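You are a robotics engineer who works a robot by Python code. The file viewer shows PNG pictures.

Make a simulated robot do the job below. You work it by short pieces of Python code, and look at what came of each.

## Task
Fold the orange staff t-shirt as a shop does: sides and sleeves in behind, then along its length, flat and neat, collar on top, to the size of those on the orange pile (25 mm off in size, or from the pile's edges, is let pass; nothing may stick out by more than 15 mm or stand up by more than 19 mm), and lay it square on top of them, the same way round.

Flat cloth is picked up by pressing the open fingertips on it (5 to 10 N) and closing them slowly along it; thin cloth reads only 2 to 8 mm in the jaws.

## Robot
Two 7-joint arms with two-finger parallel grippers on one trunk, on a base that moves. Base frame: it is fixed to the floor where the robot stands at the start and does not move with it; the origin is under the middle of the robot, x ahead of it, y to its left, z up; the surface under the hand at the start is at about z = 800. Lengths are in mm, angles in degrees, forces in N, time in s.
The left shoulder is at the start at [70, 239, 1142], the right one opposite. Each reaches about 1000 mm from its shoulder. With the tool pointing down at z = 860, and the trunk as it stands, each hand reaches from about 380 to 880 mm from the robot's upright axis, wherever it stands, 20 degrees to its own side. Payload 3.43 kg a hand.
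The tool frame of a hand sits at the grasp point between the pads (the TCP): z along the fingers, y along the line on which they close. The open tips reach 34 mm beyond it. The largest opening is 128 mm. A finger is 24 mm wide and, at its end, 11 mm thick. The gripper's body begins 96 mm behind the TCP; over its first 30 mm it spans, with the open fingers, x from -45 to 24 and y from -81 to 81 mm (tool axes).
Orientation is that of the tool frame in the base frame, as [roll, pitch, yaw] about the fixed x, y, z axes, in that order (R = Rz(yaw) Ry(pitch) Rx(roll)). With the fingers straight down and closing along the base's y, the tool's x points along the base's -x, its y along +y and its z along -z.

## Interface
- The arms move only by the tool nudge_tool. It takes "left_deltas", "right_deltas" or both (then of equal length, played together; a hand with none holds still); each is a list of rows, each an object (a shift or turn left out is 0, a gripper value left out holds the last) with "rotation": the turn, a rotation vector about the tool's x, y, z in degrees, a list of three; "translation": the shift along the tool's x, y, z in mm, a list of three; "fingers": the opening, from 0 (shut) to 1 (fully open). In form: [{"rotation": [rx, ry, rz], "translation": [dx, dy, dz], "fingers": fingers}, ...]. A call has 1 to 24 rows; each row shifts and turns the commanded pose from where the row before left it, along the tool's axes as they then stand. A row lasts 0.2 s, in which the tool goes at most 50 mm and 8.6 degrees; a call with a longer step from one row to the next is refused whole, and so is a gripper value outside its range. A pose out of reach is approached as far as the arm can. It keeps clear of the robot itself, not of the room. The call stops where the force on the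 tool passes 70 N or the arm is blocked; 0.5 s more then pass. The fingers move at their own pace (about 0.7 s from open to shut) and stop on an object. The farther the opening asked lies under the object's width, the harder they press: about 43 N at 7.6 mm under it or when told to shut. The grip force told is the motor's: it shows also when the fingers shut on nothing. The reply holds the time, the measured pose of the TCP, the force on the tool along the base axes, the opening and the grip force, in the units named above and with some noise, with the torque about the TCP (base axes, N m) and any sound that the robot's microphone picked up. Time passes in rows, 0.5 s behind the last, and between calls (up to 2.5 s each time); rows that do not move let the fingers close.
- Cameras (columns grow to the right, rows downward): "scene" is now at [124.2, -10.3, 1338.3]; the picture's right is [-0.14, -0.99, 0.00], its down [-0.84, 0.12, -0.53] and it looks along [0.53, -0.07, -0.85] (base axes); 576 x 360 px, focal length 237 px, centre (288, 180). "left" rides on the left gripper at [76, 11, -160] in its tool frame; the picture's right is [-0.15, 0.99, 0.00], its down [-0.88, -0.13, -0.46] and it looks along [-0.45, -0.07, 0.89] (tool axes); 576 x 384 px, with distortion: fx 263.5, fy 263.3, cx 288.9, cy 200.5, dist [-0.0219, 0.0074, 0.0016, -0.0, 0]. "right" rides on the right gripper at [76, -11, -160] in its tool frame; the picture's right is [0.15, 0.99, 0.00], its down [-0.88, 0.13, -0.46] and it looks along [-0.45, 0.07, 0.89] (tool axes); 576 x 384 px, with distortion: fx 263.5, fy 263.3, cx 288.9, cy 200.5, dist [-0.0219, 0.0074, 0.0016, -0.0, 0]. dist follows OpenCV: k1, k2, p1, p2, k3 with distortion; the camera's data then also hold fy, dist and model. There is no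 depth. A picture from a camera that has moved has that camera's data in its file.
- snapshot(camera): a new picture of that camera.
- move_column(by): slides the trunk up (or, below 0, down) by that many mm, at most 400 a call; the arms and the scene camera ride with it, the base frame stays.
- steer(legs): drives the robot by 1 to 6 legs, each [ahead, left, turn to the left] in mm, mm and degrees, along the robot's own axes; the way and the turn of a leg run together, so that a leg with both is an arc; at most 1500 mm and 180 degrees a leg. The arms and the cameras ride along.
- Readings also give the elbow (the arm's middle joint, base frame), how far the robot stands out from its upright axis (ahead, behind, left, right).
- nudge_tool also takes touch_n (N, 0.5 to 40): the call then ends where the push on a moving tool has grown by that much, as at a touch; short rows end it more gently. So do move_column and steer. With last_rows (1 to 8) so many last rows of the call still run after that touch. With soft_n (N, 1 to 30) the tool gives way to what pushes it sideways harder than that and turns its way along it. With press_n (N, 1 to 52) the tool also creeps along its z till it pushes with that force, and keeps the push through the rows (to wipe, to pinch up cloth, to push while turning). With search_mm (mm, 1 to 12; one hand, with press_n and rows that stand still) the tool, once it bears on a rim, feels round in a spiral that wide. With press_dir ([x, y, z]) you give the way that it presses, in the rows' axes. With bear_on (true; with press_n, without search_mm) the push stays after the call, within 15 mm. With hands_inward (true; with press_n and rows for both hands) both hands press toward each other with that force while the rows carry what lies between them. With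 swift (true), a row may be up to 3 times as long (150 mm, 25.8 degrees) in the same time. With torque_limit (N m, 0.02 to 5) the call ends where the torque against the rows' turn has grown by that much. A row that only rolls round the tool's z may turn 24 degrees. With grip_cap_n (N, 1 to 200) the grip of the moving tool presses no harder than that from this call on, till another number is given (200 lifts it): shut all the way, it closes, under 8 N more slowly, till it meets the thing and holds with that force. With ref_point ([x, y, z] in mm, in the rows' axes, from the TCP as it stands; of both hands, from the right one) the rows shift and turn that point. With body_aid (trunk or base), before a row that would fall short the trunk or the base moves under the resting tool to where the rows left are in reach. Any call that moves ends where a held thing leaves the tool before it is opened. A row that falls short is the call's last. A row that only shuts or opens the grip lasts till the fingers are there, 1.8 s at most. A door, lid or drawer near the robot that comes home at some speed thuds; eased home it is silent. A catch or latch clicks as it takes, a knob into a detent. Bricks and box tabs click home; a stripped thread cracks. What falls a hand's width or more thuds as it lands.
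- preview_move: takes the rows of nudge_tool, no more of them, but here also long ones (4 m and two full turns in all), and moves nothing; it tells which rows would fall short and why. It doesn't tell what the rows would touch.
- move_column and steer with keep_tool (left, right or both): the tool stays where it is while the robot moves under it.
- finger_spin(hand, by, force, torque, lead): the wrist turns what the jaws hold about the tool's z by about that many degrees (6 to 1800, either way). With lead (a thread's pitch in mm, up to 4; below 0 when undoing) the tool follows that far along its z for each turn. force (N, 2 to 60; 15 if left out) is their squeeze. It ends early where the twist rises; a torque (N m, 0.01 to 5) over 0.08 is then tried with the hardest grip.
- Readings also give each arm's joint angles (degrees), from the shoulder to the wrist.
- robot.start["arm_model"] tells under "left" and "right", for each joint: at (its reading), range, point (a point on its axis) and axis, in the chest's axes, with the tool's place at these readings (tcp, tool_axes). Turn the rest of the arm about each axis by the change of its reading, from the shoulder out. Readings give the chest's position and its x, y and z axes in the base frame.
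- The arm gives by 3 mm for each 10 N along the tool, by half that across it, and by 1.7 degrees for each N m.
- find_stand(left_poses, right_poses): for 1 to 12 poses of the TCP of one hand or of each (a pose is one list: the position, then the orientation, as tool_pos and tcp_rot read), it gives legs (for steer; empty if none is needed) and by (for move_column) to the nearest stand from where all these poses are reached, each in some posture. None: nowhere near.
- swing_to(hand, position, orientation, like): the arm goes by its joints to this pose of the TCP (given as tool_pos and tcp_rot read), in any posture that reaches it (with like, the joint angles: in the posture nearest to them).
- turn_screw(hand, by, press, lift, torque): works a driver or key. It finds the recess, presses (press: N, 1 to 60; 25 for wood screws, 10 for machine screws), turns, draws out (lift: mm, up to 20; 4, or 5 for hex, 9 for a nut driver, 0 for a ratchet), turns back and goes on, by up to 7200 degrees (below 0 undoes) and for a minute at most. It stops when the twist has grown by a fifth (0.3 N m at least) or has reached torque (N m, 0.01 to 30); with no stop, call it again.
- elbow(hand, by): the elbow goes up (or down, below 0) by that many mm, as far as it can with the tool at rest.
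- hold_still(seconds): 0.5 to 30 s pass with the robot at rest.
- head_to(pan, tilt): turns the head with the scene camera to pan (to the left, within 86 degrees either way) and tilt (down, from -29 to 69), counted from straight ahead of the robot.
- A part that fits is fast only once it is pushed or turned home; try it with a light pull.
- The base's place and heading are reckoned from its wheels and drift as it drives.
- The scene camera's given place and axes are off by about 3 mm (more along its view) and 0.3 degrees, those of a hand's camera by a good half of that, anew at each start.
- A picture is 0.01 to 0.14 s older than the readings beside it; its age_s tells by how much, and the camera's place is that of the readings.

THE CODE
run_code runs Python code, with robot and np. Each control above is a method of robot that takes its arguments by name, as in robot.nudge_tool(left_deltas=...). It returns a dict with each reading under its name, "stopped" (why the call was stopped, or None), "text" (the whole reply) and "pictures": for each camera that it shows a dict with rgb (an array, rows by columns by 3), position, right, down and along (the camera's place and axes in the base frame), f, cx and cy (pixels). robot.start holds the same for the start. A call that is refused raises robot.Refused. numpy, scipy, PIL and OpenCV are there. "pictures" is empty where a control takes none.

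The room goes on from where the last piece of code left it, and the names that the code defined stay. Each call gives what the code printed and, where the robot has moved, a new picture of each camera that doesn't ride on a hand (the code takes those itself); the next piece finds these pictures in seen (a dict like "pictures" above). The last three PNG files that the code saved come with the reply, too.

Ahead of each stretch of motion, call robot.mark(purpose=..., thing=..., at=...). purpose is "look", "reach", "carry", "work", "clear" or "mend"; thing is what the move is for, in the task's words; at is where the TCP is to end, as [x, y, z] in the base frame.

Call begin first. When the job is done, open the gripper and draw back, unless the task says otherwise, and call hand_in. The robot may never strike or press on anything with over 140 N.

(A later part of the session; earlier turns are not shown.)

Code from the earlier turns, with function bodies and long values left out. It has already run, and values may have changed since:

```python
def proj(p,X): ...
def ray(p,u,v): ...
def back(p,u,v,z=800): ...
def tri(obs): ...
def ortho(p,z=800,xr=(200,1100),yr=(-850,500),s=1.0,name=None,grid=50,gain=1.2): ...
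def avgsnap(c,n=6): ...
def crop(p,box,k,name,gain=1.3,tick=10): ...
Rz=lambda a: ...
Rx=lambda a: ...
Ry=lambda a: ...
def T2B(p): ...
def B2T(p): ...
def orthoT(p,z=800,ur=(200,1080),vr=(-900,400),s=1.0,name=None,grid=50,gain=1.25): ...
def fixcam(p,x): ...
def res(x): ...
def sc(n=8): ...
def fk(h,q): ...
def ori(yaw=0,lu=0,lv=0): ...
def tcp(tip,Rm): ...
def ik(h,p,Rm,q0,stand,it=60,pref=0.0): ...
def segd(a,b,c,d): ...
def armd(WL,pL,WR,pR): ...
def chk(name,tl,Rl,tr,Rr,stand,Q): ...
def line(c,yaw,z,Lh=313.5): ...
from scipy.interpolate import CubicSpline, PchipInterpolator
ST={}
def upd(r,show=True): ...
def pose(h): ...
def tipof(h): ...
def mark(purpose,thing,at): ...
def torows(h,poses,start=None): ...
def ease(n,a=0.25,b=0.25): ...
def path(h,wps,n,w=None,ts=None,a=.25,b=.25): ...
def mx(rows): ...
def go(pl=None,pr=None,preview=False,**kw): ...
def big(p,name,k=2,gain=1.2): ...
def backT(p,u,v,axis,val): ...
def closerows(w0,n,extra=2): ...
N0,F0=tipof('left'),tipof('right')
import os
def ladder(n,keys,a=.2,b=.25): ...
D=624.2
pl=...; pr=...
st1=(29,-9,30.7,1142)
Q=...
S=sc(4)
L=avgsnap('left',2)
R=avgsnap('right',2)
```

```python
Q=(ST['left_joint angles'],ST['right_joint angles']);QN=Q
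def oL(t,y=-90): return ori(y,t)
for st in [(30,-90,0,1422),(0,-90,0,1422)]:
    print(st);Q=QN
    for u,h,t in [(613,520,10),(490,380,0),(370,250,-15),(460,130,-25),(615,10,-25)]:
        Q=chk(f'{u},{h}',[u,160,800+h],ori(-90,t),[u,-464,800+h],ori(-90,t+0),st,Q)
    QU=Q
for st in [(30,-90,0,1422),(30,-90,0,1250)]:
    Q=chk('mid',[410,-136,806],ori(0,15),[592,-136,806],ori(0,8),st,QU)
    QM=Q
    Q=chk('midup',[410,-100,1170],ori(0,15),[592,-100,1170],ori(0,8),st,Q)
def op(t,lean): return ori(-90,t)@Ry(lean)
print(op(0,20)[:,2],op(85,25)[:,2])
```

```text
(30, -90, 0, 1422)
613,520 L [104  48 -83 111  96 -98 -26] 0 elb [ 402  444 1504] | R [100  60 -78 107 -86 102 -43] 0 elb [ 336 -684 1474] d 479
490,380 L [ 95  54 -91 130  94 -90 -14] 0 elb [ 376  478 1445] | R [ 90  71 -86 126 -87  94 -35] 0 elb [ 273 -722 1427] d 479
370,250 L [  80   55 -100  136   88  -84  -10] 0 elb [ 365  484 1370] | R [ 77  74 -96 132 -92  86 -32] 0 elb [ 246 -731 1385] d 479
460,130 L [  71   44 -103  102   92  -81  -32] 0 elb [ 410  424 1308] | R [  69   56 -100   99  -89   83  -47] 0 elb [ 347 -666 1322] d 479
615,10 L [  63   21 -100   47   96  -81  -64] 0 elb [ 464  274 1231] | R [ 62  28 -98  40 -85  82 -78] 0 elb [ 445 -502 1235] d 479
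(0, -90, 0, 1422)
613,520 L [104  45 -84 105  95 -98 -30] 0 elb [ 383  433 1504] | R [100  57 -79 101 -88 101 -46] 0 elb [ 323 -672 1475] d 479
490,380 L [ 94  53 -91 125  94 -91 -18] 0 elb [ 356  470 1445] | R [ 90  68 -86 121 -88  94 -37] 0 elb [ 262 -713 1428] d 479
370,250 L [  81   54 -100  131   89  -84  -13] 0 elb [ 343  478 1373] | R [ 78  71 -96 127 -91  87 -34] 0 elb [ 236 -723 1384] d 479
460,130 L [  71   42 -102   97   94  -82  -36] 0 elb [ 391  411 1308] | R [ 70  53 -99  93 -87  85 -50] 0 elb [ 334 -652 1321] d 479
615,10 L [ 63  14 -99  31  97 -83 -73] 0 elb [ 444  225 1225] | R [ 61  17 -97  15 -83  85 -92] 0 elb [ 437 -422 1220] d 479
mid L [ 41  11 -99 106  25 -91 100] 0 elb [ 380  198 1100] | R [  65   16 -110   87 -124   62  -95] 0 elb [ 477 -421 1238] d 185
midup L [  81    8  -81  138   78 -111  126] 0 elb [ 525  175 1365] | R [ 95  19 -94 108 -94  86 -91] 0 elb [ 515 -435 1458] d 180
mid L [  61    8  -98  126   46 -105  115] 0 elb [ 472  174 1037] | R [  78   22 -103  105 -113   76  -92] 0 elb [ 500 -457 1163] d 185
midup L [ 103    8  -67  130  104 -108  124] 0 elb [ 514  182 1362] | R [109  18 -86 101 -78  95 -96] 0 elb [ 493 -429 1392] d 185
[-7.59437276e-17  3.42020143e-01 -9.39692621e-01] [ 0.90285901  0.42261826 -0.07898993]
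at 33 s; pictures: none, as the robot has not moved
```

```python
def op(t,lean): return ori(-90,t)@Ry(-lean)
print(op(0,20)[:,2],op(85,25)[:,2], (Rz(-90)@ori(0,20))[:,2])
for st in [(40,-170,-25,1300),(60,-170,-30,1250),(60,-150,-35,1200),(60,-170,-30,1400)]:
    print(st);Q=QM
    Q=chk('pre',[600,-380,1170],op(40,25),[600,-562,1170],op(40,15),st,Q)
    for u,z,t,ll,lr in [(770,1160,85,38,28),(620,1030,65,33,24),(500,920,50,27,18),(447,855,40,25,15)]:
        Q=chk(f'{u},{z}',[u,-583,z],op(t,ll),[u,-765,z],op(t,lr),st,Q)
```

```text
[ 7.59437276e-17 -3.42020143e-01 -9.39692621e-01] [ 0.90285901 -0.42261826 -0.07898993] [ 7.59437276e-17 -3.42020143e-01 -9.39692621e-01]
(40, -170, -25, 1300)
pre L [ 108   28 -100  133   55  -83   36] 0 elb [ 618   17 1417] | R [  94   35  -83  121 -125   91  -26] 0 elb [ 244 -770 1330] d 182
770,1160 L [  94   11 -115   94   -3  -69   27] 0 elb [ 614 -112 1315] | R [  97   33 -121   93 -164   62   26] 183 elb [ 255 -762 1332] d 164
620,1030 L [  81    4 -109  104    8  -86   30] 0 elb [ 587 -164 1228] | R [  72   53  -93  112 -164   61  -10] 113 elb [ 112 -822 1212] d 171
500,920 L [  69   -5 -106  101   13  -95   35] 0 elb [ 532 -209 1140] | R [  39   61  -62  118 -164   56  -37] 14 elb [  -6 -810 1130] d 178
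447,855 L [  61   -7 -104   98   15  -92   37] 0 elb [ 503 -211 1092] | R [  36   64  -63  117 -158   55  -43] 0 elb [ -29 -811 1134] d 182
(60, -170, -30, 1250)
pre L [112  32 -94 137  63 -89  37] 0 elb [ 646    2 1392] | R [  99   30  -81  118 -118   91  -28] 0 elb [ 238 -764 1317] d 182
770,1160 L [  98   18 -113  103    2  -75   24] 0 elb [ 651 -115 1301] | R [  99   30 -115   94 -164   59   19] 144 elb [ 241 -765 1298] d 165
620,1030 L [  86    8 -107  112   13  -94   32] 0 elb [ 625 -187 1216] | R [  75   49  -90  114 -164   62  -17] 54 elb [ 105 -822 1176] d 172
500,920 L [  75   -2 -105  109   20 -103   40] 0 elb [ 570 -245 1131] | R [  69   61  -92  122 -162   56  -27] 0 elb [  12 -833 1166] d 179
447,855 L [  68   -5 -104  106   22 -100   44] 0 elb [ 545 -252 1087] | R [  65   64  -94  121 -155   54  -35] 0 elb [ -12 -831 1159] d 182
(60, -150, -35, 1200)
pre L [115  35 -88 134  71 -94  34] 0 elb [ 655   -2 1358] | R [ 103   26  -79  111 -113   88  -35] 0 elb [ 209 -736 1299] d 182
770,1160 L [ 102   23 -110  105    7  -76   20] 0 elb [ 662 -109 1274] | R [  98   25 -107   87 -164   52   10] 98 elb [ 217 -741 1250] d 166
620,1030 L [  91   12 -104  114   19  -97   31] 0 elb [ 636 -192 1202] | R [  97   42 -111  110 -164   54   -6] 0 elb [ 105 -796 1231] d 172
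500,920 L [  81    0 -102  112   27 -105   43] 0 elb [ 583 -261 1129] | R [  92   55 -113  119 -155   50  -21] 0 elb [  14 -814 1200] d 179
447,855 L [  76   -3 -103  109   31 -102   49] 0 elb [ 562 -274 1092] | R [  88   58 -113  118 -147   49  -33] 0 elb [ -11 -815 1180] d 182
(60, -170, -30, 1400)
pre L [ 102   29 -113  139   40  -86   50] 0 elb [ 663  -35 1470] | R [  83   31  -86  121 -137   88  -25] 0 elb [ 237 -768 1354] d 182
770,1160 L [  89   12 -125   95   -9  -76   38] 0 elb [ 640 -152 1373] | R [  94   21 -134   88 -164   65   43] 233 elb [ 292 -728 1406] d 163
620,1030 L [  73    6 -116  100   -1  -88   38] 0 elb [ 600 -191 1267] | R [  76   43 -113  106 -164   60    8] 221 elb [ 144 -806 1307] d 169
500,920 L [  59   -2 -111   94    4  -92   40] 0 elb [ 531 -219 1174] | R [  19   45  -42  107 -164   49  -56] 54 elb [ -31 -726 1109] d 178
447,855 L [  52   -4 -107   89    6  -87   40] 0 elb [ 494 -214 1130] | R [  16   47  -43  104 -162   50  -64] 0 elb [ -52 -726 1113] d 182
at 33 s; pictures: none, as the robot has not moved
```

```python
for st in [(20,-50,-25,1150),(20,-70,-25,1100),(30,-70,-20,1150)]:
    print(st);Q=QM
    Q=chk('pre',[600,-380,1170],op(40,25),[600,-562,1170],op(40,15),st,Q)
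    for u,z,t,ll,lr in [(770,1160,85,38,28),(620,1030,65,33,24),(500,920,50,27,18),(447,855,40,25,15)]:
        Q=chk(f'{u},{z}',[u,-583,z],op(t,ll),[u,-765,z],op(t,lr),st,Q)
st=(20,-60,0,1400);Q=QN;print(st)
for u,h,t in [(613,520,10),(490,380,0),(370,250,-10),(460,130,-20),(615,10,-25)]:
    Q=chk(f'{u},{h}',[u,165,800+h],ori(-90,t),[u,-459,800+h],ori(-90,t+0),st,Q)
for st in [(20,-60,0,1400),(20,-60,0,1150)]:
    QQ=chk('mid',[410,-131,806],ori(0,18),[592,-131,806],ori(0,10),st,Q)
```

```text
(20, -50, -25, 1150)
pre L [114  15 -86 105  69 -86  18] 0 elb [ 568   46 1323] | R [ 107   42  -80  102 -109   86  -50] 0 elb [ 167 -669 1258] d 182
770,1160 L [ 100   -2 -103   69   14  -55   11] 0 elb [ 547  -81 1222] | R [  83   38  -72   75 -164   41  -25] 33 elb [ 201 -664 1119] d 167
620,1030 L [ 93  -8 -98  83  24 -77  18] 0 elb [ 528 -120 1171] | R [  81   58  -80  100 -150   49  -38] 0 elb [  64 -716 1117] d 172
500,920 L [ 84 -16 -96  84  30 -88  26] 0 elb [ 483 -168 1108] | R [  78   71  -85  108 -136   46  -51] 0 elb [ -31 -724 1118] d 179
447,855 L [ 78 -19 -95  81  33 -88  29] 0 elb [ 462 -179 1067] | R [  76   73  -89  108 -127   47  -60] 0 elb [ -52 -723 1116] d 182
(20, -70, -25, 1100)
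pre L [117  17 -82 104  74 -89  14] 0 elb [ 561   44 1294] | R [ 112   38  -80   99 -105   89  -50] 0 elb [ 177 -673 1241] d 182
770,1160 L [ 104    1 -100   73   18  -56    6] 0 elb [ 554  -79 1198] | R [  90   38  -78   77 -163   45  -25] 0 elb [ 205 -684 1111] d 167
620,1030 L [ 97  -5 -95  88  28 -80  16] 0 elb [ 537 -122 1154] | R [  90   58  -85  102 -145   53  -37] 0 elb [  70 -737 1104] d 172
500,920 L [ 90 -14 -94  89  35 -91  27] 0 elb [ 498 -176 1099] | R [  88   71  -90  112 -132   51  -50] 0 elb [ -29 -745 1095] d 179
447,855 L [ 84 -17 -94  88  39 -91  32] 0 elb [ 481 -191 1061] | R [  86   74  -92  113 -124   53  -59] 0 elb [ -53 -744 1089] d 182
(30, -70, -20, 1150)
pre L [114  12 -85 105  70 -85  17] 0 elb [ 562   49 1325] | R [ 108   48  -80  109 -108   89  -45] 0 elb [ 188 -697 1256] d 182
770,1160 L [ 100   -6 -103   70   14  -55   11] 0 elb [ 544  -82 1222] | R [  83   48  -74   85 -164   47  -21] 43 elb [ 206 -702 1122] d 166
620,1030 L [ 93 -11 -98  84  24 -77  18] 0 elb [ 526 -120 1170] | R [  80   67  -80  108 -152   52  -33] 0 elb [  70 -743 1123] d 172
500,920 L [ 84 -20 -96  85  30 -89  26] 0 elb [ 483 -168 1106] | R [  76   79  -85  116 -139   47  -45] 0 elb [ -26 -745 1127] d 179
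447,855 L [ 77 -23 -96  83  32 -89  28] 0 elb [ 462 -178 1062] | R [  73   82  -88  115 -131   47  -55] 0 elb [ -48 -743 1127] d 182
(20, -60, 0, 1400)
613,520 L [106  43 -83 107  98 -99 -25] 0 elb [ 408  451 1499] | R [102  60 -78 102 -86 104 -47] 0 elb [ 322 -656 1460] d 479
490,380 L [ 97  50 -91 128  97 -91 -12] 0 elb [ 388  487 1440] | R [ 93  72 -86 122 -85  96 -40] 0 elb [ 252 -696 1413] d 479
370,250 L [  83   52 -100  139   86  -84   -3] 0 elb [ 377  498 1363] | R [ 80  79 -95 133 -93  86 -36] 0 elb [ 202 -713 1378] d 479
460,130 L [  74   43 -103  107   90  -80  -26] 0 elb [ 410  449 1300] | R [ 71  61 -99 102 -91  82 -48] 0 elb [ 314 -656 1321] d 479
615,10 L [  65   20 -100   48   97  -83  -62] 0 elb [ 464  293 1221] | R [ 64  29 -98  39 -84  84 -81] 0 elb [ 438 -480 1226] d 479
mid L [  43    7 -100  106   24  -94  102] 0 elb [ 382  202 1086] | R [  67   20 -110   91 -125   63  -95] 0 elb [ 467 -418 1232] d 184
mid L [  75    1  -94  128   61 -106  124] 0 elb [ 504  156 1038] | R [  87   26  -99  111 -106   81  -93] 0 elb [ 488 -460 1127] d 184
at 33 s; pictures: none, as the robot has not moved
```

```python
def line2(c,psi,z,tl=0,tr=None,Dd=None):
    Dd=Dd or D;tr=tl if tr is None else tr
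    d=Rz(psi)@[1,0,0];c=np.array([c[0],c[1],z],float)
    return (c-Dd/2*d,Rz(psi)@ori(0,0)@Rx(0) if False else None),(c+Dd/2*d,None)
def hold(c,psi,z,t=0,Dd=None):
    "both hands on the fold line; t leans the fingertips across the line (toward +u when psi=-90)"
    Dd=Dd or D;d=Rz(psi)@[1,0,0];c=np.array([c[0],c[1],z],float);Rm=Rz(psi+90)@ori(-90,t)
    return (c-Dd/2*d,Rm),(c+Dd/2*d,Rm@Ry(-7))
a,b=hold((0,0),0,0);print(a[1][:,2],b[1][:,2])
mark('work','orange staff t-shirt',[588,-52,1360])
r=upd(robot.move_column(by=260))
```

```text
[ 0.  0. -1.] [ 0.12186934  0.         -0.99254615]
t 36.7 stopped None
left tip [ 220.9  449.8 1207.2] z [-0.03  0.03 -1.  ] y [ 0.8   0.59 -0.  ] F [-1.4 -0.1  0.9] w 3.3 g 42.9 q [ 96  63 -82 139 102 -99  -7] elb [ -27.  660. 1432.]
right tip [ 590.9  -54.2 1183.6] z [ 0.05 -0.07 -1.  ] y [0.81 0.59 0.  ] F [-0.2 -2.8 -5. ] w 3.3 g 42.8 q [ 89  62 -79 130 -86 102 -27] elb [ 596. -373. 1405.]
base [29.7, -5.6, 37.2] chest [34.2, -3.3, 1401.3]
  > stops so far: 1
at 37 s; pictures: scene
```

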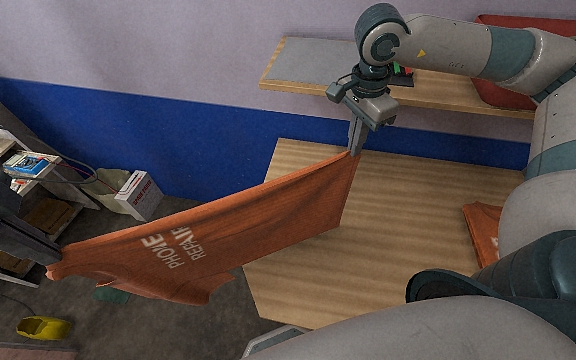

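```python
D=625
c=(tipof('left')+tipof('right'))[:2]/2+[12,-8]
a,b=hold(c,-57,1325,5)
pl=path('left',[a],6,w=0,a=.35,b=.35);pr=path('right',[b],6,w=0,a=.35,b=.35)
print(b[0])
r=go(pl,pr)
def basepose():
    x,y,h=ST['robot x, y, heading'];p=B2T([x,y,0]);return p[0],p[1],h-6.5
def drive(u,v,ph,**kw):
    u0,v0,p0=basepose();turn=ph-p0;ch=Rz(-(p0+turn/2))@[u-u0,v-v0,0]
    if abs(turn)>1: ch=ch*np.radians(turn/2)/np.sin(np.radians(turn/2))
    return upd(robot.steer(legs=[[float(ch[0]),float(ch[1]),float(turn)]],**kw))
mark('work','orange staff t-shirt',[480,-390,1360])
r=drive(20,-45,-0.5)
print(basepose(),np.linalg.norm(tipof('left')-tipof('right')))
S=sc(3);big(S,'a.png');L=avgsnap('left',2);R=avgsnap('right',2);big(L,'b.png',1.5);big(R,'c.png',1.5)
```

```text
[ 588.08070649  -72.28410466 1325.        ]
max step {'left_deltas': (np.float64(26.6), np.float64(1.5)), 'right_deltas': (np.float64(31.6), np.float64(1.4))}
t 40.6 stopped None
left tip [ 247.2  451.6 1326.2] z [ 0.08  0.04 -1.  ] y [0.83 0.54 0.09] F [-0.9  0.2  0.8] w 3.3 g 42.7 q [ 108   59  -74  132  114 -105  -11] elb [ -14.  653. 1487.]
right tip [ 588.   -72.8 1325.5] z [ 0.13 -0.06 -0.99] y [0.84 0.54 0.08] F [-0.7 -2.5 -4.8] w 3.3 g 43.1 q [116  62 -87 128 -71 107 -25] elb [ 575. -386. 1505.]
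base [29.7, -5.6, 37.2] chest [34.4, -3.3, 1401.4]
  > left joints allow a turn about the tool's z of: [160.0, -190.0]
  > right joints allow a turn about the tool's z of: [200.0, -150.0]
  > stops so far: 1
t 42.9 stopped None
left tip [ 445.5  238.2 1326. ] z [ 0.09 -0.   -1.  ] y [1.   0.04 0.09] F [-0.5  1.1  0.7] w 3.3 g 43.2 q [ 108   59  -74  132  114 -105  -11] elb [ 325.  545. 1487.]
right tip [ 466.6 -386.7 1326.4] z [ 0.08 -0.12 -0.99] y [1.   0.03 0.08] F [-1.5 -1.9 -5.3] w 3.3 g 43.4 q [116  62 -87 128 -71 107 -25] elb [ 294. -649. 1506.]
base [22.8, -44.8, 6.3] chest [30.5, -41.4, 1401.4]
  > stops so far: 1
(np.float64(17.581934332623977), np.float64(-47.093052408219386), -0.20000000000000018) 625.252424946461
at 45 s; pictures: scene, a.png, b.png, c.png
```

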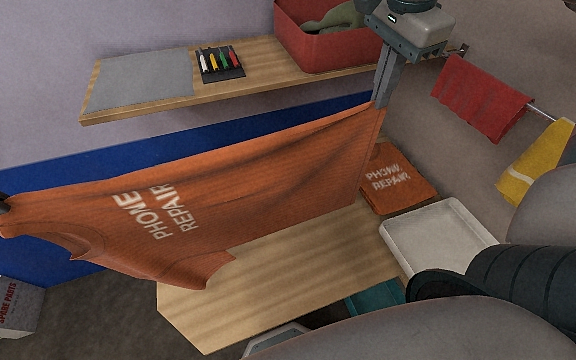

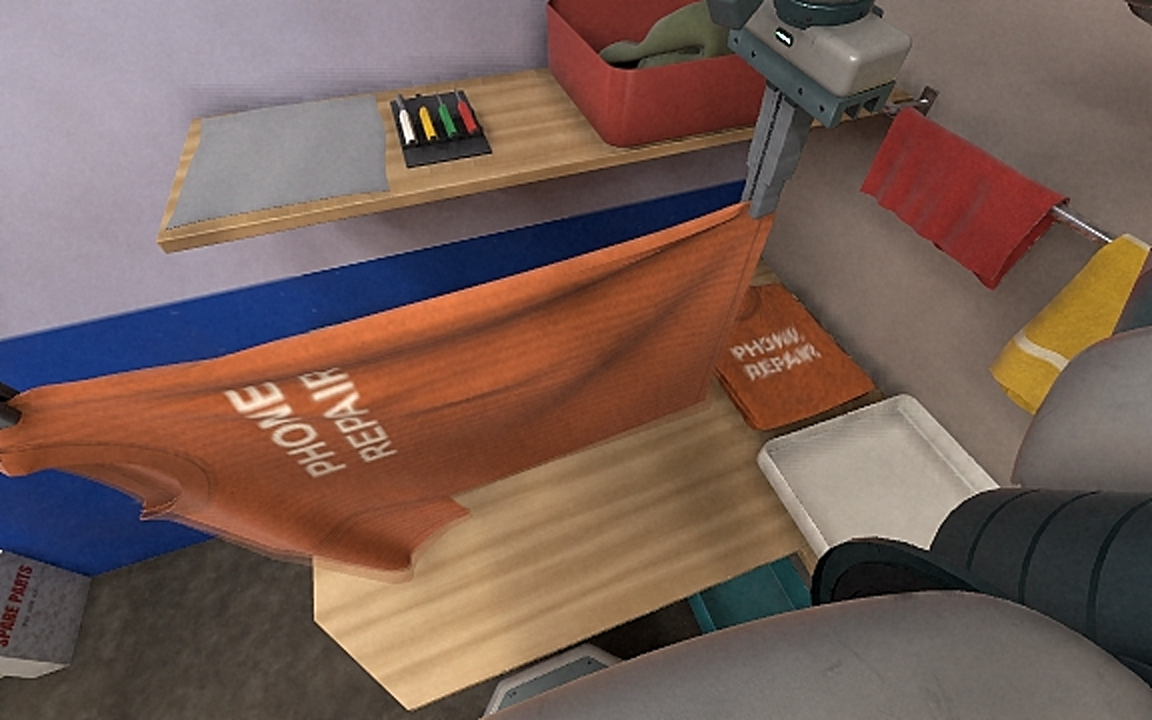

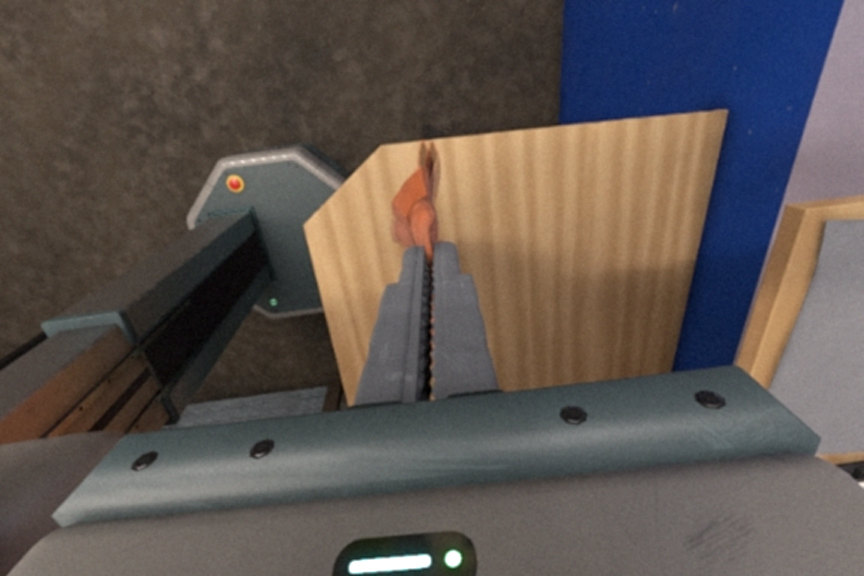

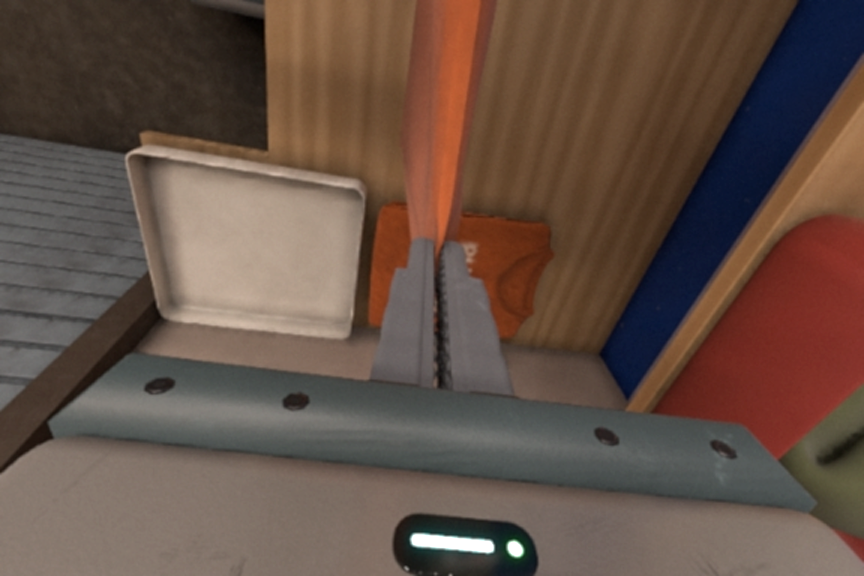

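```python
S=sc(4);L=avgsnap('left',3);R=avgsnap('right',3)
big(S,'a.png')
orthoT(L,800,(200,1080),(-200,400),1,'b.png');orthoT(R,838,(200,900),(-950,-300),1.4,'c.png')
print('table',[np.round(B2T(back(S,*a,800))) for a in[(157,310),(205,355),(400,277)]])
print('shelf',[np.round(backT(S,*a,2,1269)) for a in[(79,120),(250,86),(370,64)]])
for nm,a in dict(sleevetip=(204,287),sleevelow=(235,257),armpit=(225,250),hemcorner=(356,200),collar=(70,258)).items():
    print(nm,np.round(backT(S,*a,0,455)))
```

```text
table [array([402., 248., 800.]), array([241., 129., 800.]), array([ 225., -498.,  800.])]
shelf [array([ 709.,  209., 1269.]), array([ 711., -184., 1269.]), array([ 703., -539., 1269.])]
sleevetip [455. 131. 691.]
sleevelow [455. -13. 857.]
armpit [455.   4. 931.]
hemcorner [ 455. -426.  967.]
collar [ 455.  275. 1133.]
at 46 s; pictures: a.png, b.png, c.png
```

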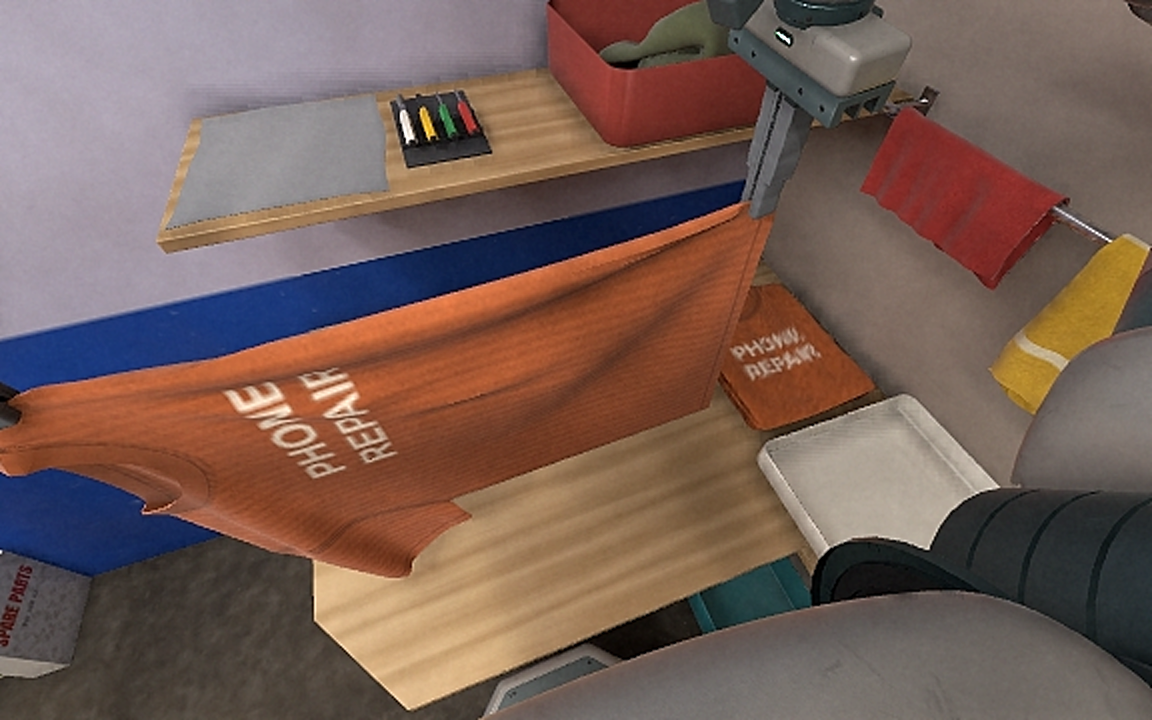

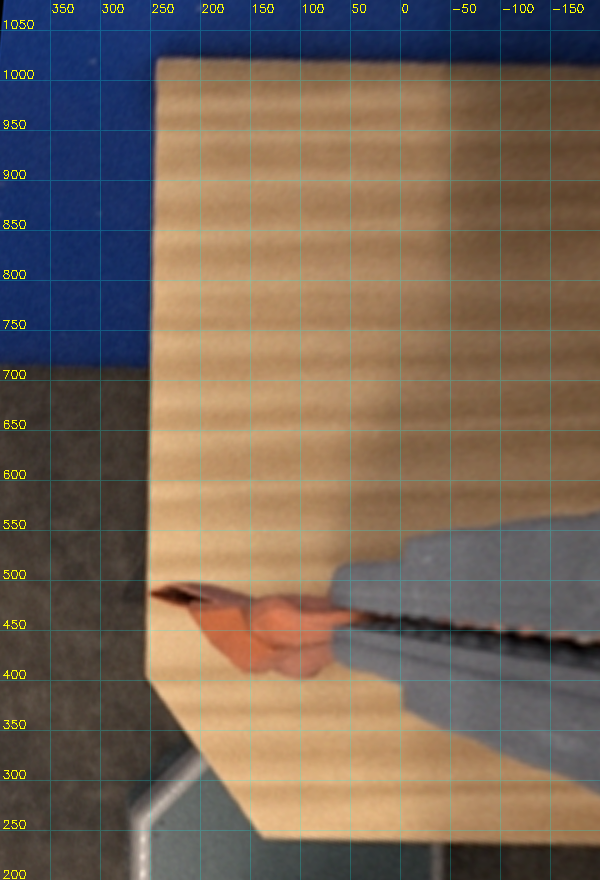

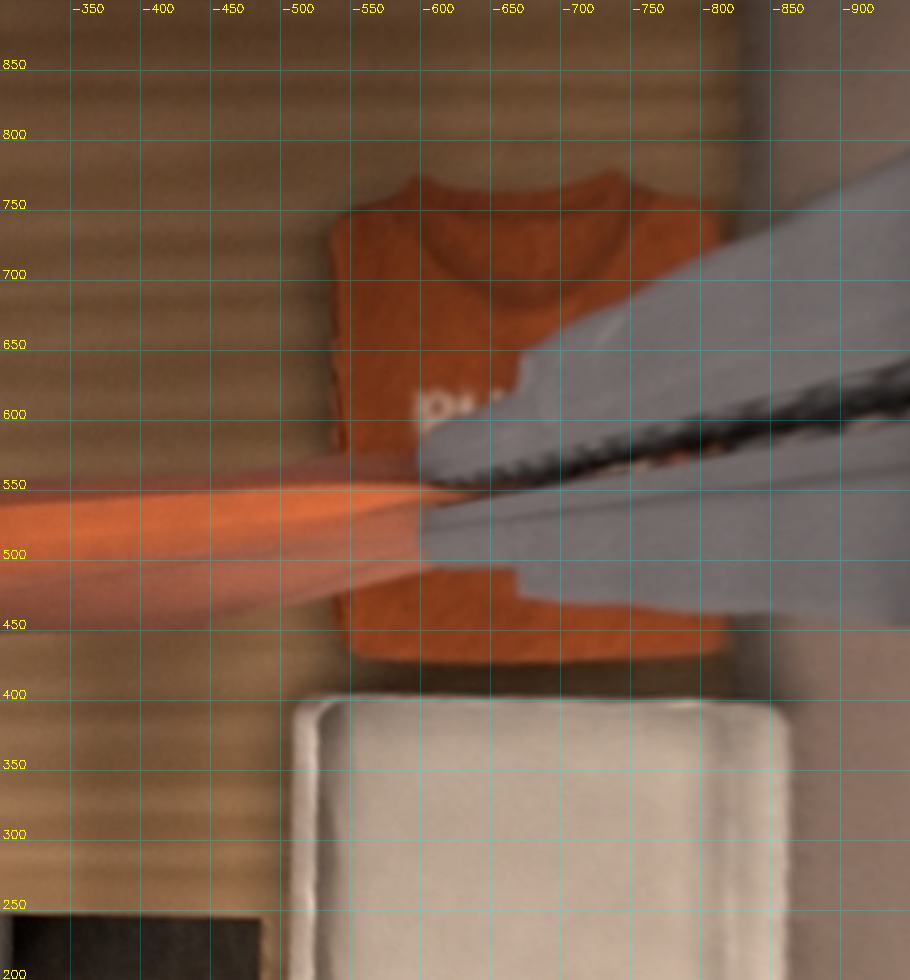

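```python
VC=-137;PSI=-90.7
def linepath(keys,n,a=.2,b=.25,w=0):
    "keys rows: (u, v, psi, z, tilt); the first is the present one"
    K=np.array(keys,float);d=np.linalg.norm(np.diff(K[:,[0,1,3]],axis=0),axis=1);ts=np.r_[0,np.cumsum(d)]/d.sum()
    V=PchipInterpolator(ts,K)(np.clip(ease(n,a,b),0,1));pl=[];pr=[]
    for u,v,ps,z,t in V:
        A,B=hold((u,v),ps,z,t);pl.append((*A,w));pr.append((*B,w))
    return pl,pr
def nowkey():
    N,F=tipof('left'),tipof('right');c=(N+F)/2;ps=np.degrees(np.arctan2(*(F-N)[[1,0]]))
    z=pose('left')[1][:,2];t=np.degrees(np.arcsin(z@(Rz(ps+90)@[1,0,0])))
    return (c[0],c[1],ps,c[2],t)
print(nowkey())
pl,pr=linepath([nowkey(),(675,VC,PSI,1312,20)],10,.4,.4)
mark('work','orange staff t-shirt',[660,-450,1345])
r=go(pl,pr)
pl,pr=linepath([nowkey(),(650,VC,PSI,1275,18),(590,VC,PSI,1215,12),(520,VC,PSI,1155,5),(400,VC,PSI,1090,-8),(310,VC,PSI,1052,-16)],20,.15,.3)
go(pl,pr,preview=True)
S=sc(2);big(S,'a.png')
```

```text
(np.float64(456.0603730372843), np.float64(-74.21401626983318), np.float64(-88.05931470630738), np.float64(1326.202968226622), np.float64(5.300411243293122))
max step {'left_deltas': (np.float64(32.7), np.float64(2.1)), 'right_deltas': (np.float64(28.9), np.float64(2.1))}
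t 49.0 stopped None
left tip [ 678.5  173.3 1311.8] z [ 0.34 -0.   -0.94] y [ 0.94 -0.01  0.34] F [-0.4  1.6  1.2] w 3.0 g 43.2 q [101  43 -79 106  85 -96 -28] elb [ 423.  458. 1473.]
right tip [ 671.2 -451.2 1311.1] z [ 0.33 -0.13 -0.93] y [ 0.94 -0.01  0.34] F [-2.4 -1.9 -4.8] w 3.3 g 42.7 q [108  58 -88 104 -96  95 -44] elb [ 330. -633. 1480.]
base [22.8, -44.9, 6.3] chest [32.2, -43.4, 1401.7]
  > left joints allow a turn about the tool's z of: [140.0, -200.0]
  > right joints allow a turn about the tool's z of: [210.0, -120.0]
  > stops so far: 1
max step {'left_deltas': (np.float64(26.3), np.float64(2.7)), 'right_deltas': (np.float64(26.3), np.float64(2.7))}
left hand would fall short: row 20 (row 20: joint 4 at its end (1 is at the shoulder); short by 6.0 mm and 0.0 degrees; the last pose is in reach with the trunk moved by 50.0 mm; with body_aid the robot looks for a place from which the rows are in reach)
at 50 s; pictures: scene, a.png
```

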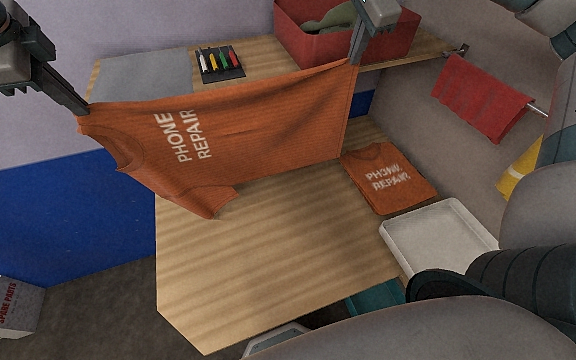

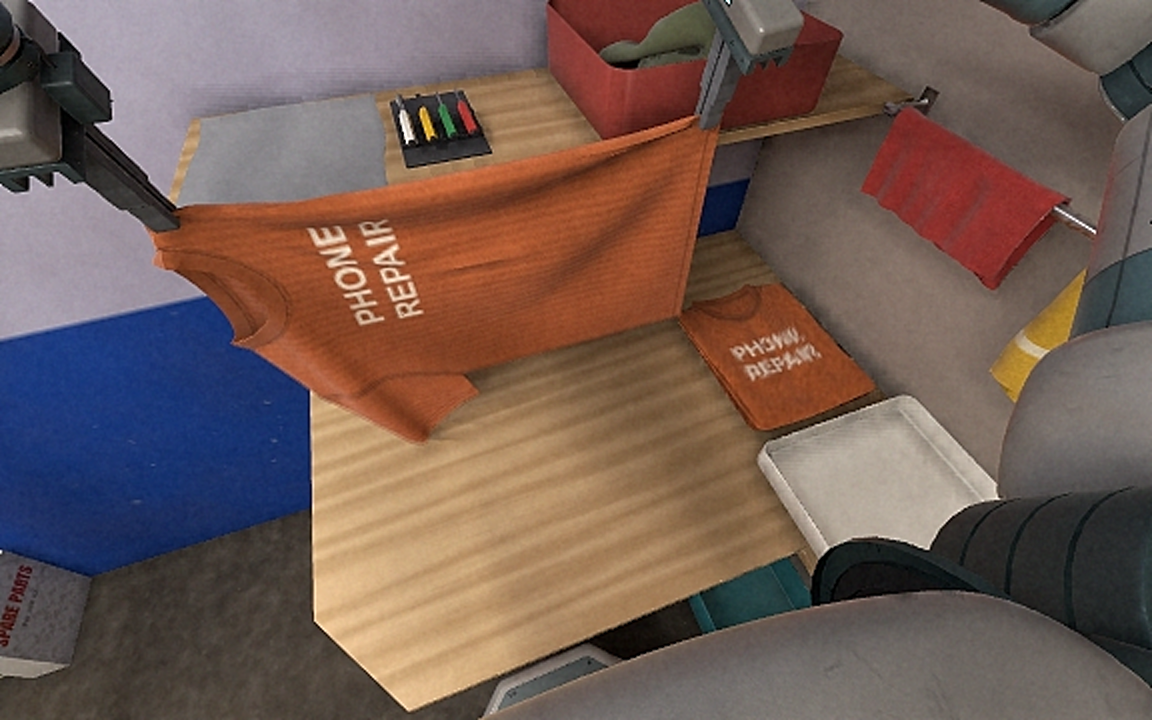

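```python
S=sc(2);print([np.round(B2T(back(S,212,221,z))) for z in (802,815,830)])
k=nowkey();print(k)
pl,pr=linepath([k,(640,VC,PSI,1290,17),(580,VC,PSI,1222,11),(515,VC,PSI,1158,4),(400,VC,PSI,1088,-10),(312,VC,PSI,1050,-20)],20,.15,.3)
rr=go(pl,pr,preview=True)
if 'every row' in rr['text']:
    mark('work','orange staff t-shirt',[324,175,1082])
    r=go(pl,pr)
    S=sc(2);big(S,'a.png');L=avgsnap('left',2);R=avgsnap('right',2);big(L,'b.png',1.5);big(R,'c.png',1.5)
```

```text
[array([644.,  42., 802.]), array([636.,  40., 815.]), array([627.,  38., 830.])]
(np.float64(674.8484378729697), np.float64(-138.9562098745299), np.float64(-90.66644872806354), np.float64(1311.4894675387359), np.float64(19.900113559779044))
max step {'left_deltas': (np.float64(26.6), np.float64(3.0)), 'right_deltas': (np.float64(26.6), np.float64(3.0))}
every row is in reach
max step {'left_deltas': (np.float64(26.6), np.float64(3.0)), 'right_deltas': (np.float64(26.6), np.float64(3.0))}
t 56.2 stopped None
left tip [ 316.3  176.  1049.4] z [-0.34  0.   -0.94] y [ 0.94 -0.01 -0.34] F [-0.7 -0.3  1.5] w 3.0 g 42.7 q [ 75  52 -92 141  93 -89  -2] elb [ 369.  511. 1324.]
right tip [ 309.8 -448.3 1048.7] z [-0.34 -0.11 -0.93] y [ 0.94 -0.01 -0.34] F [ 0.2 -2.1 -4.7] w 3.3 g 43.4 q [  85   76 -104  138  -91   93  -29] elb [ 220. -694. 1382.]
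base [22.8, -44.9, 6.3] chest [30.4, -43.7, 1401.3]
  > left joints allow a turn about the tool's z of: [170.0, -170.0]
  > right joints allow a turn about the tool's z of: [200.0, -140.0]
  > stops so far: 1
at 57 s; pictures: scene, a.png, b.png, c.png
```

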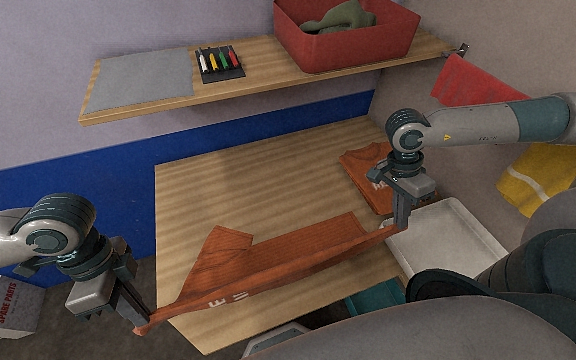

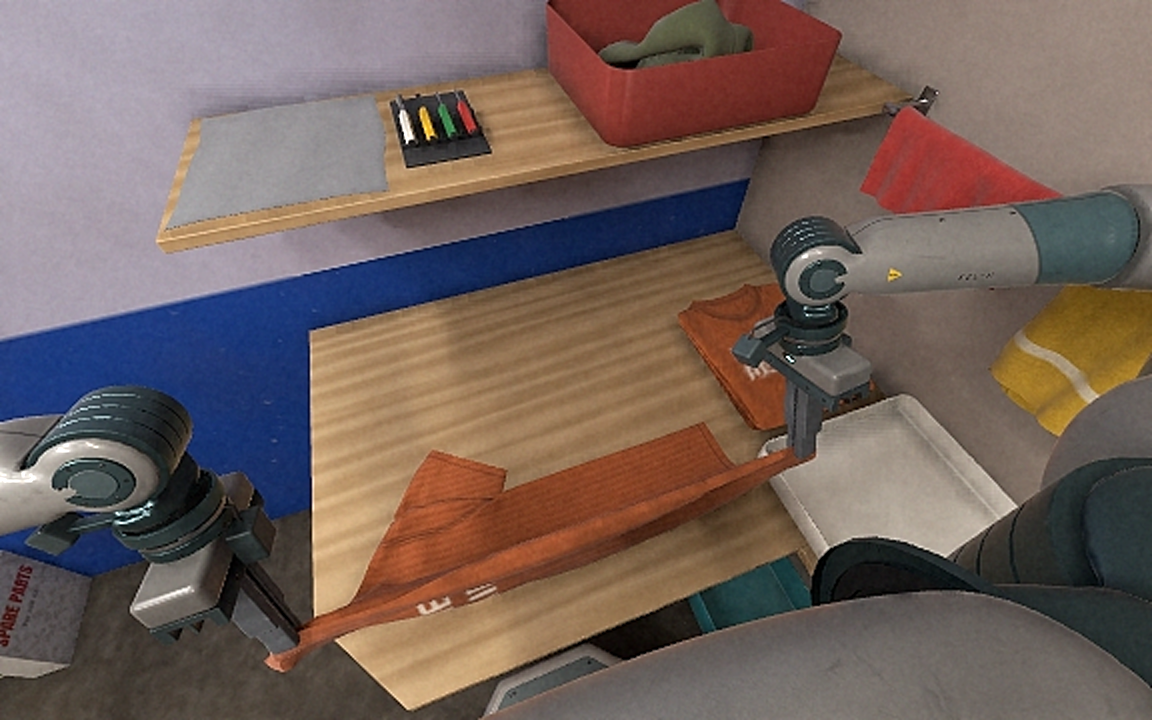

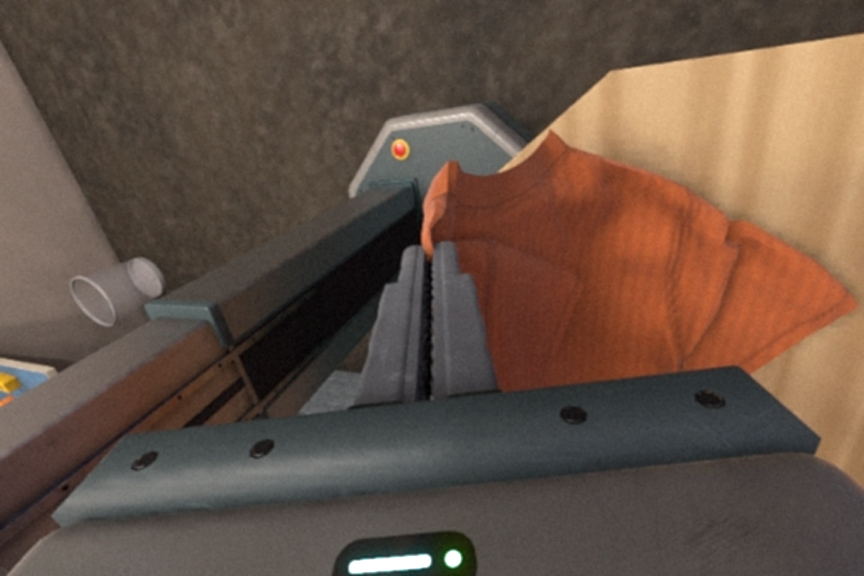

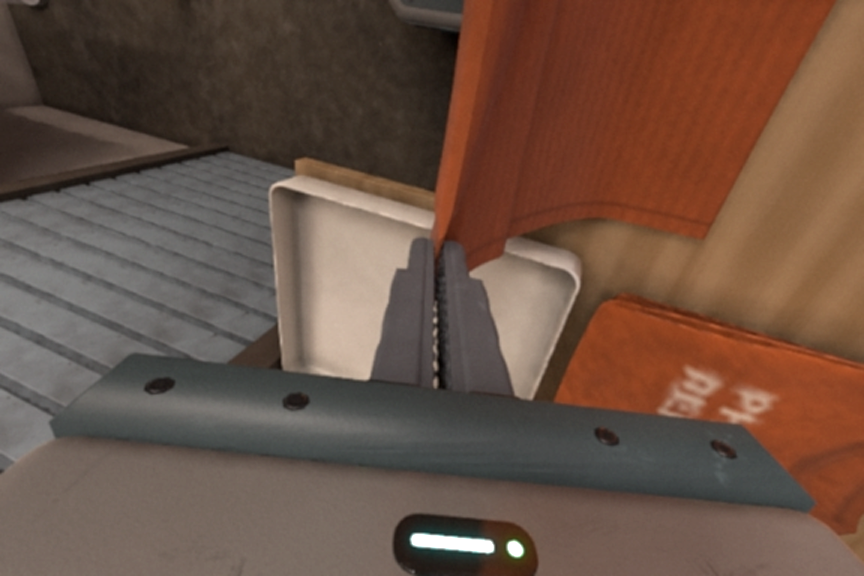

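```python
S=sc(10);L=avgsnap('left',6);R=avgsnap('right',6)
orthoT(S,802,(230,700),(-560,300),1.5,'a.png',gain=1.5);orthoT(L,802,(250,650),(-100,300),2.4,'b.png',grid=25,gain=1.4);orthoT(R,802,(250,650),(-600,-200),2.4,'c.png',grid=25,gain=1.5)
```

```text
at 57 s; pictures: a.png, b.png, c.png
```

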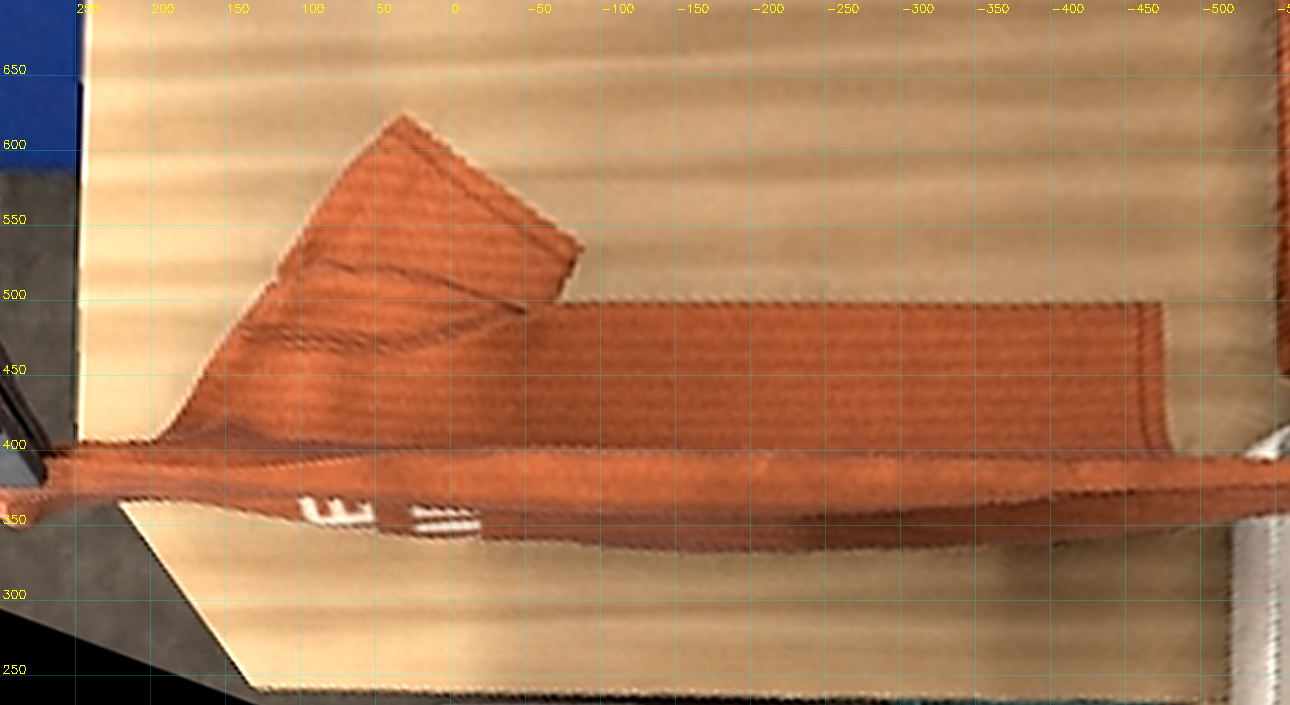

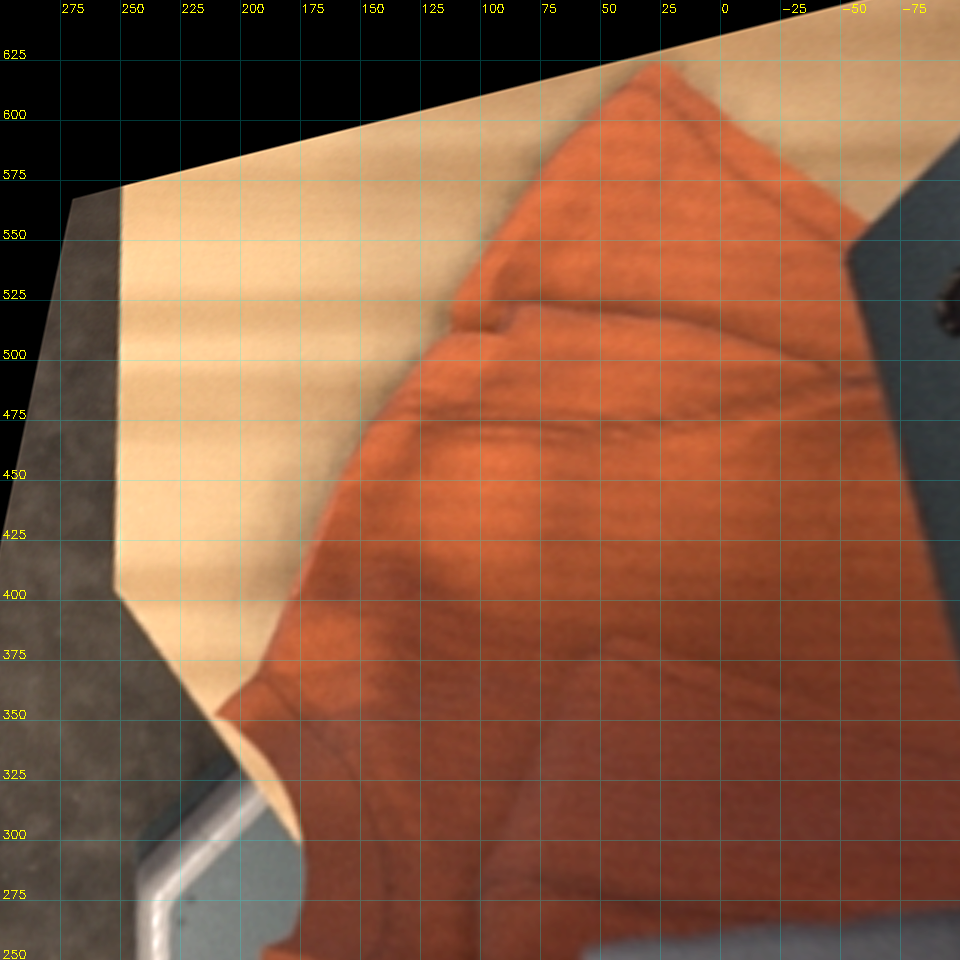

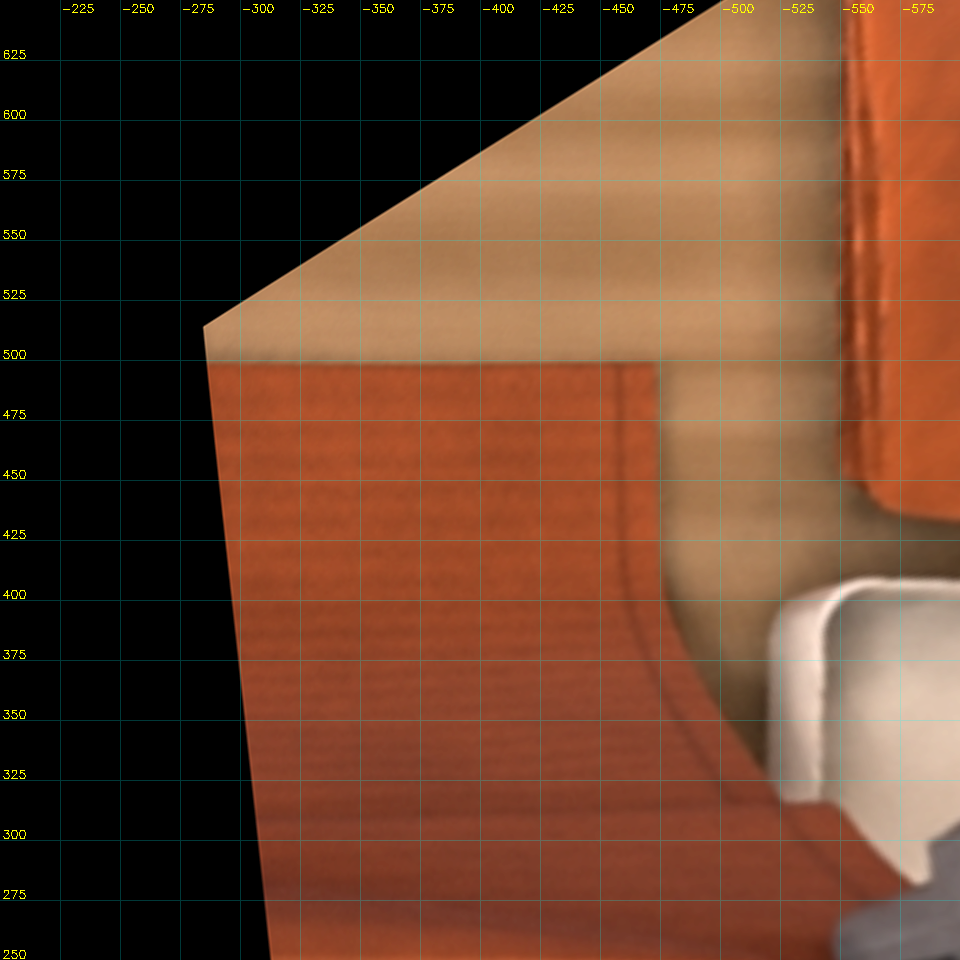

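```python
k=nowkey();print(k)
PS=-90.0
pl,pr=linepath([k,(372,VC,PS,1051,-18),(414,VC,PS,1038,-16),(441,VC,PS,1000,-16),(490,VC,PS,943,-17),(560,VC,PS,873,-20),(608,VC,PS,836,-23),(630,VC,PS,824,-24)],24,.12,.25)
rr=go(pl,pr,preview=True)
if 'every row' in rr['text']:
    mark('work','orange staff t-shirt',[644,175,855])
    r=go(pl,pr)
    S=sc(8);L=avgsnap('left',3);R=avgsnap('right',3);big(L,'b.png',1.5);big(R,'c.png',1.5)
    orthoT(S,806,(230,800),(-560,300),1.5,'a.png',gain=1.5)
```

```text
(np.float64(313.079228552588), np.float64(-136.16445746295346), np.float64(-90.59787866900442), np.float64(1049.054060192926), np.float64(-20.099969405542883))
max step {'left_deltas': (np.float64(20.8), np.float64(1.1)), 'right_deltas': (np.float64(20.8), np.float64(1.1))}
every row is in reach
max step {'left_deltas': (np.float64(20.8), np.float64(1.1)), 'right_deltas': (np.float64(20.8), np.float64(1.1))}
t 62.2 stopped None
left tip [630.4 173.7 824.5] z [-0.4   0.   -0.92] y [ 0.92 -0.   -0.4 ] F [-1.9  1.4  1.5] w 3.0 g 43.0 q [ 64  21 -93  51  91 -85 -60] elb [ 463.  316. 1222.]
right tip [ 630.5 -450.4  824.5] z [-0.4  -0.12 -0.91] y [ 0.92 -0.   -0.4 ] F [ 0.1 -2.3 -3.9] w 3.3 g 42.8 q [  68   29 -104   45  -87   83  -74] elb [ 447. -469. 1247.]
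base [22.8, -44.9, 6.3] chest [33.0, -43.1, 1401.3]
  > left joints allow a turn about the tool's z of: [110.0, -230.0]
  > right joints allow a turn about the tool's z of: [250.0, -90.0]
  > stops so far: 1
at 62 s; pictures: scene, b.png, c.png, a.png
```

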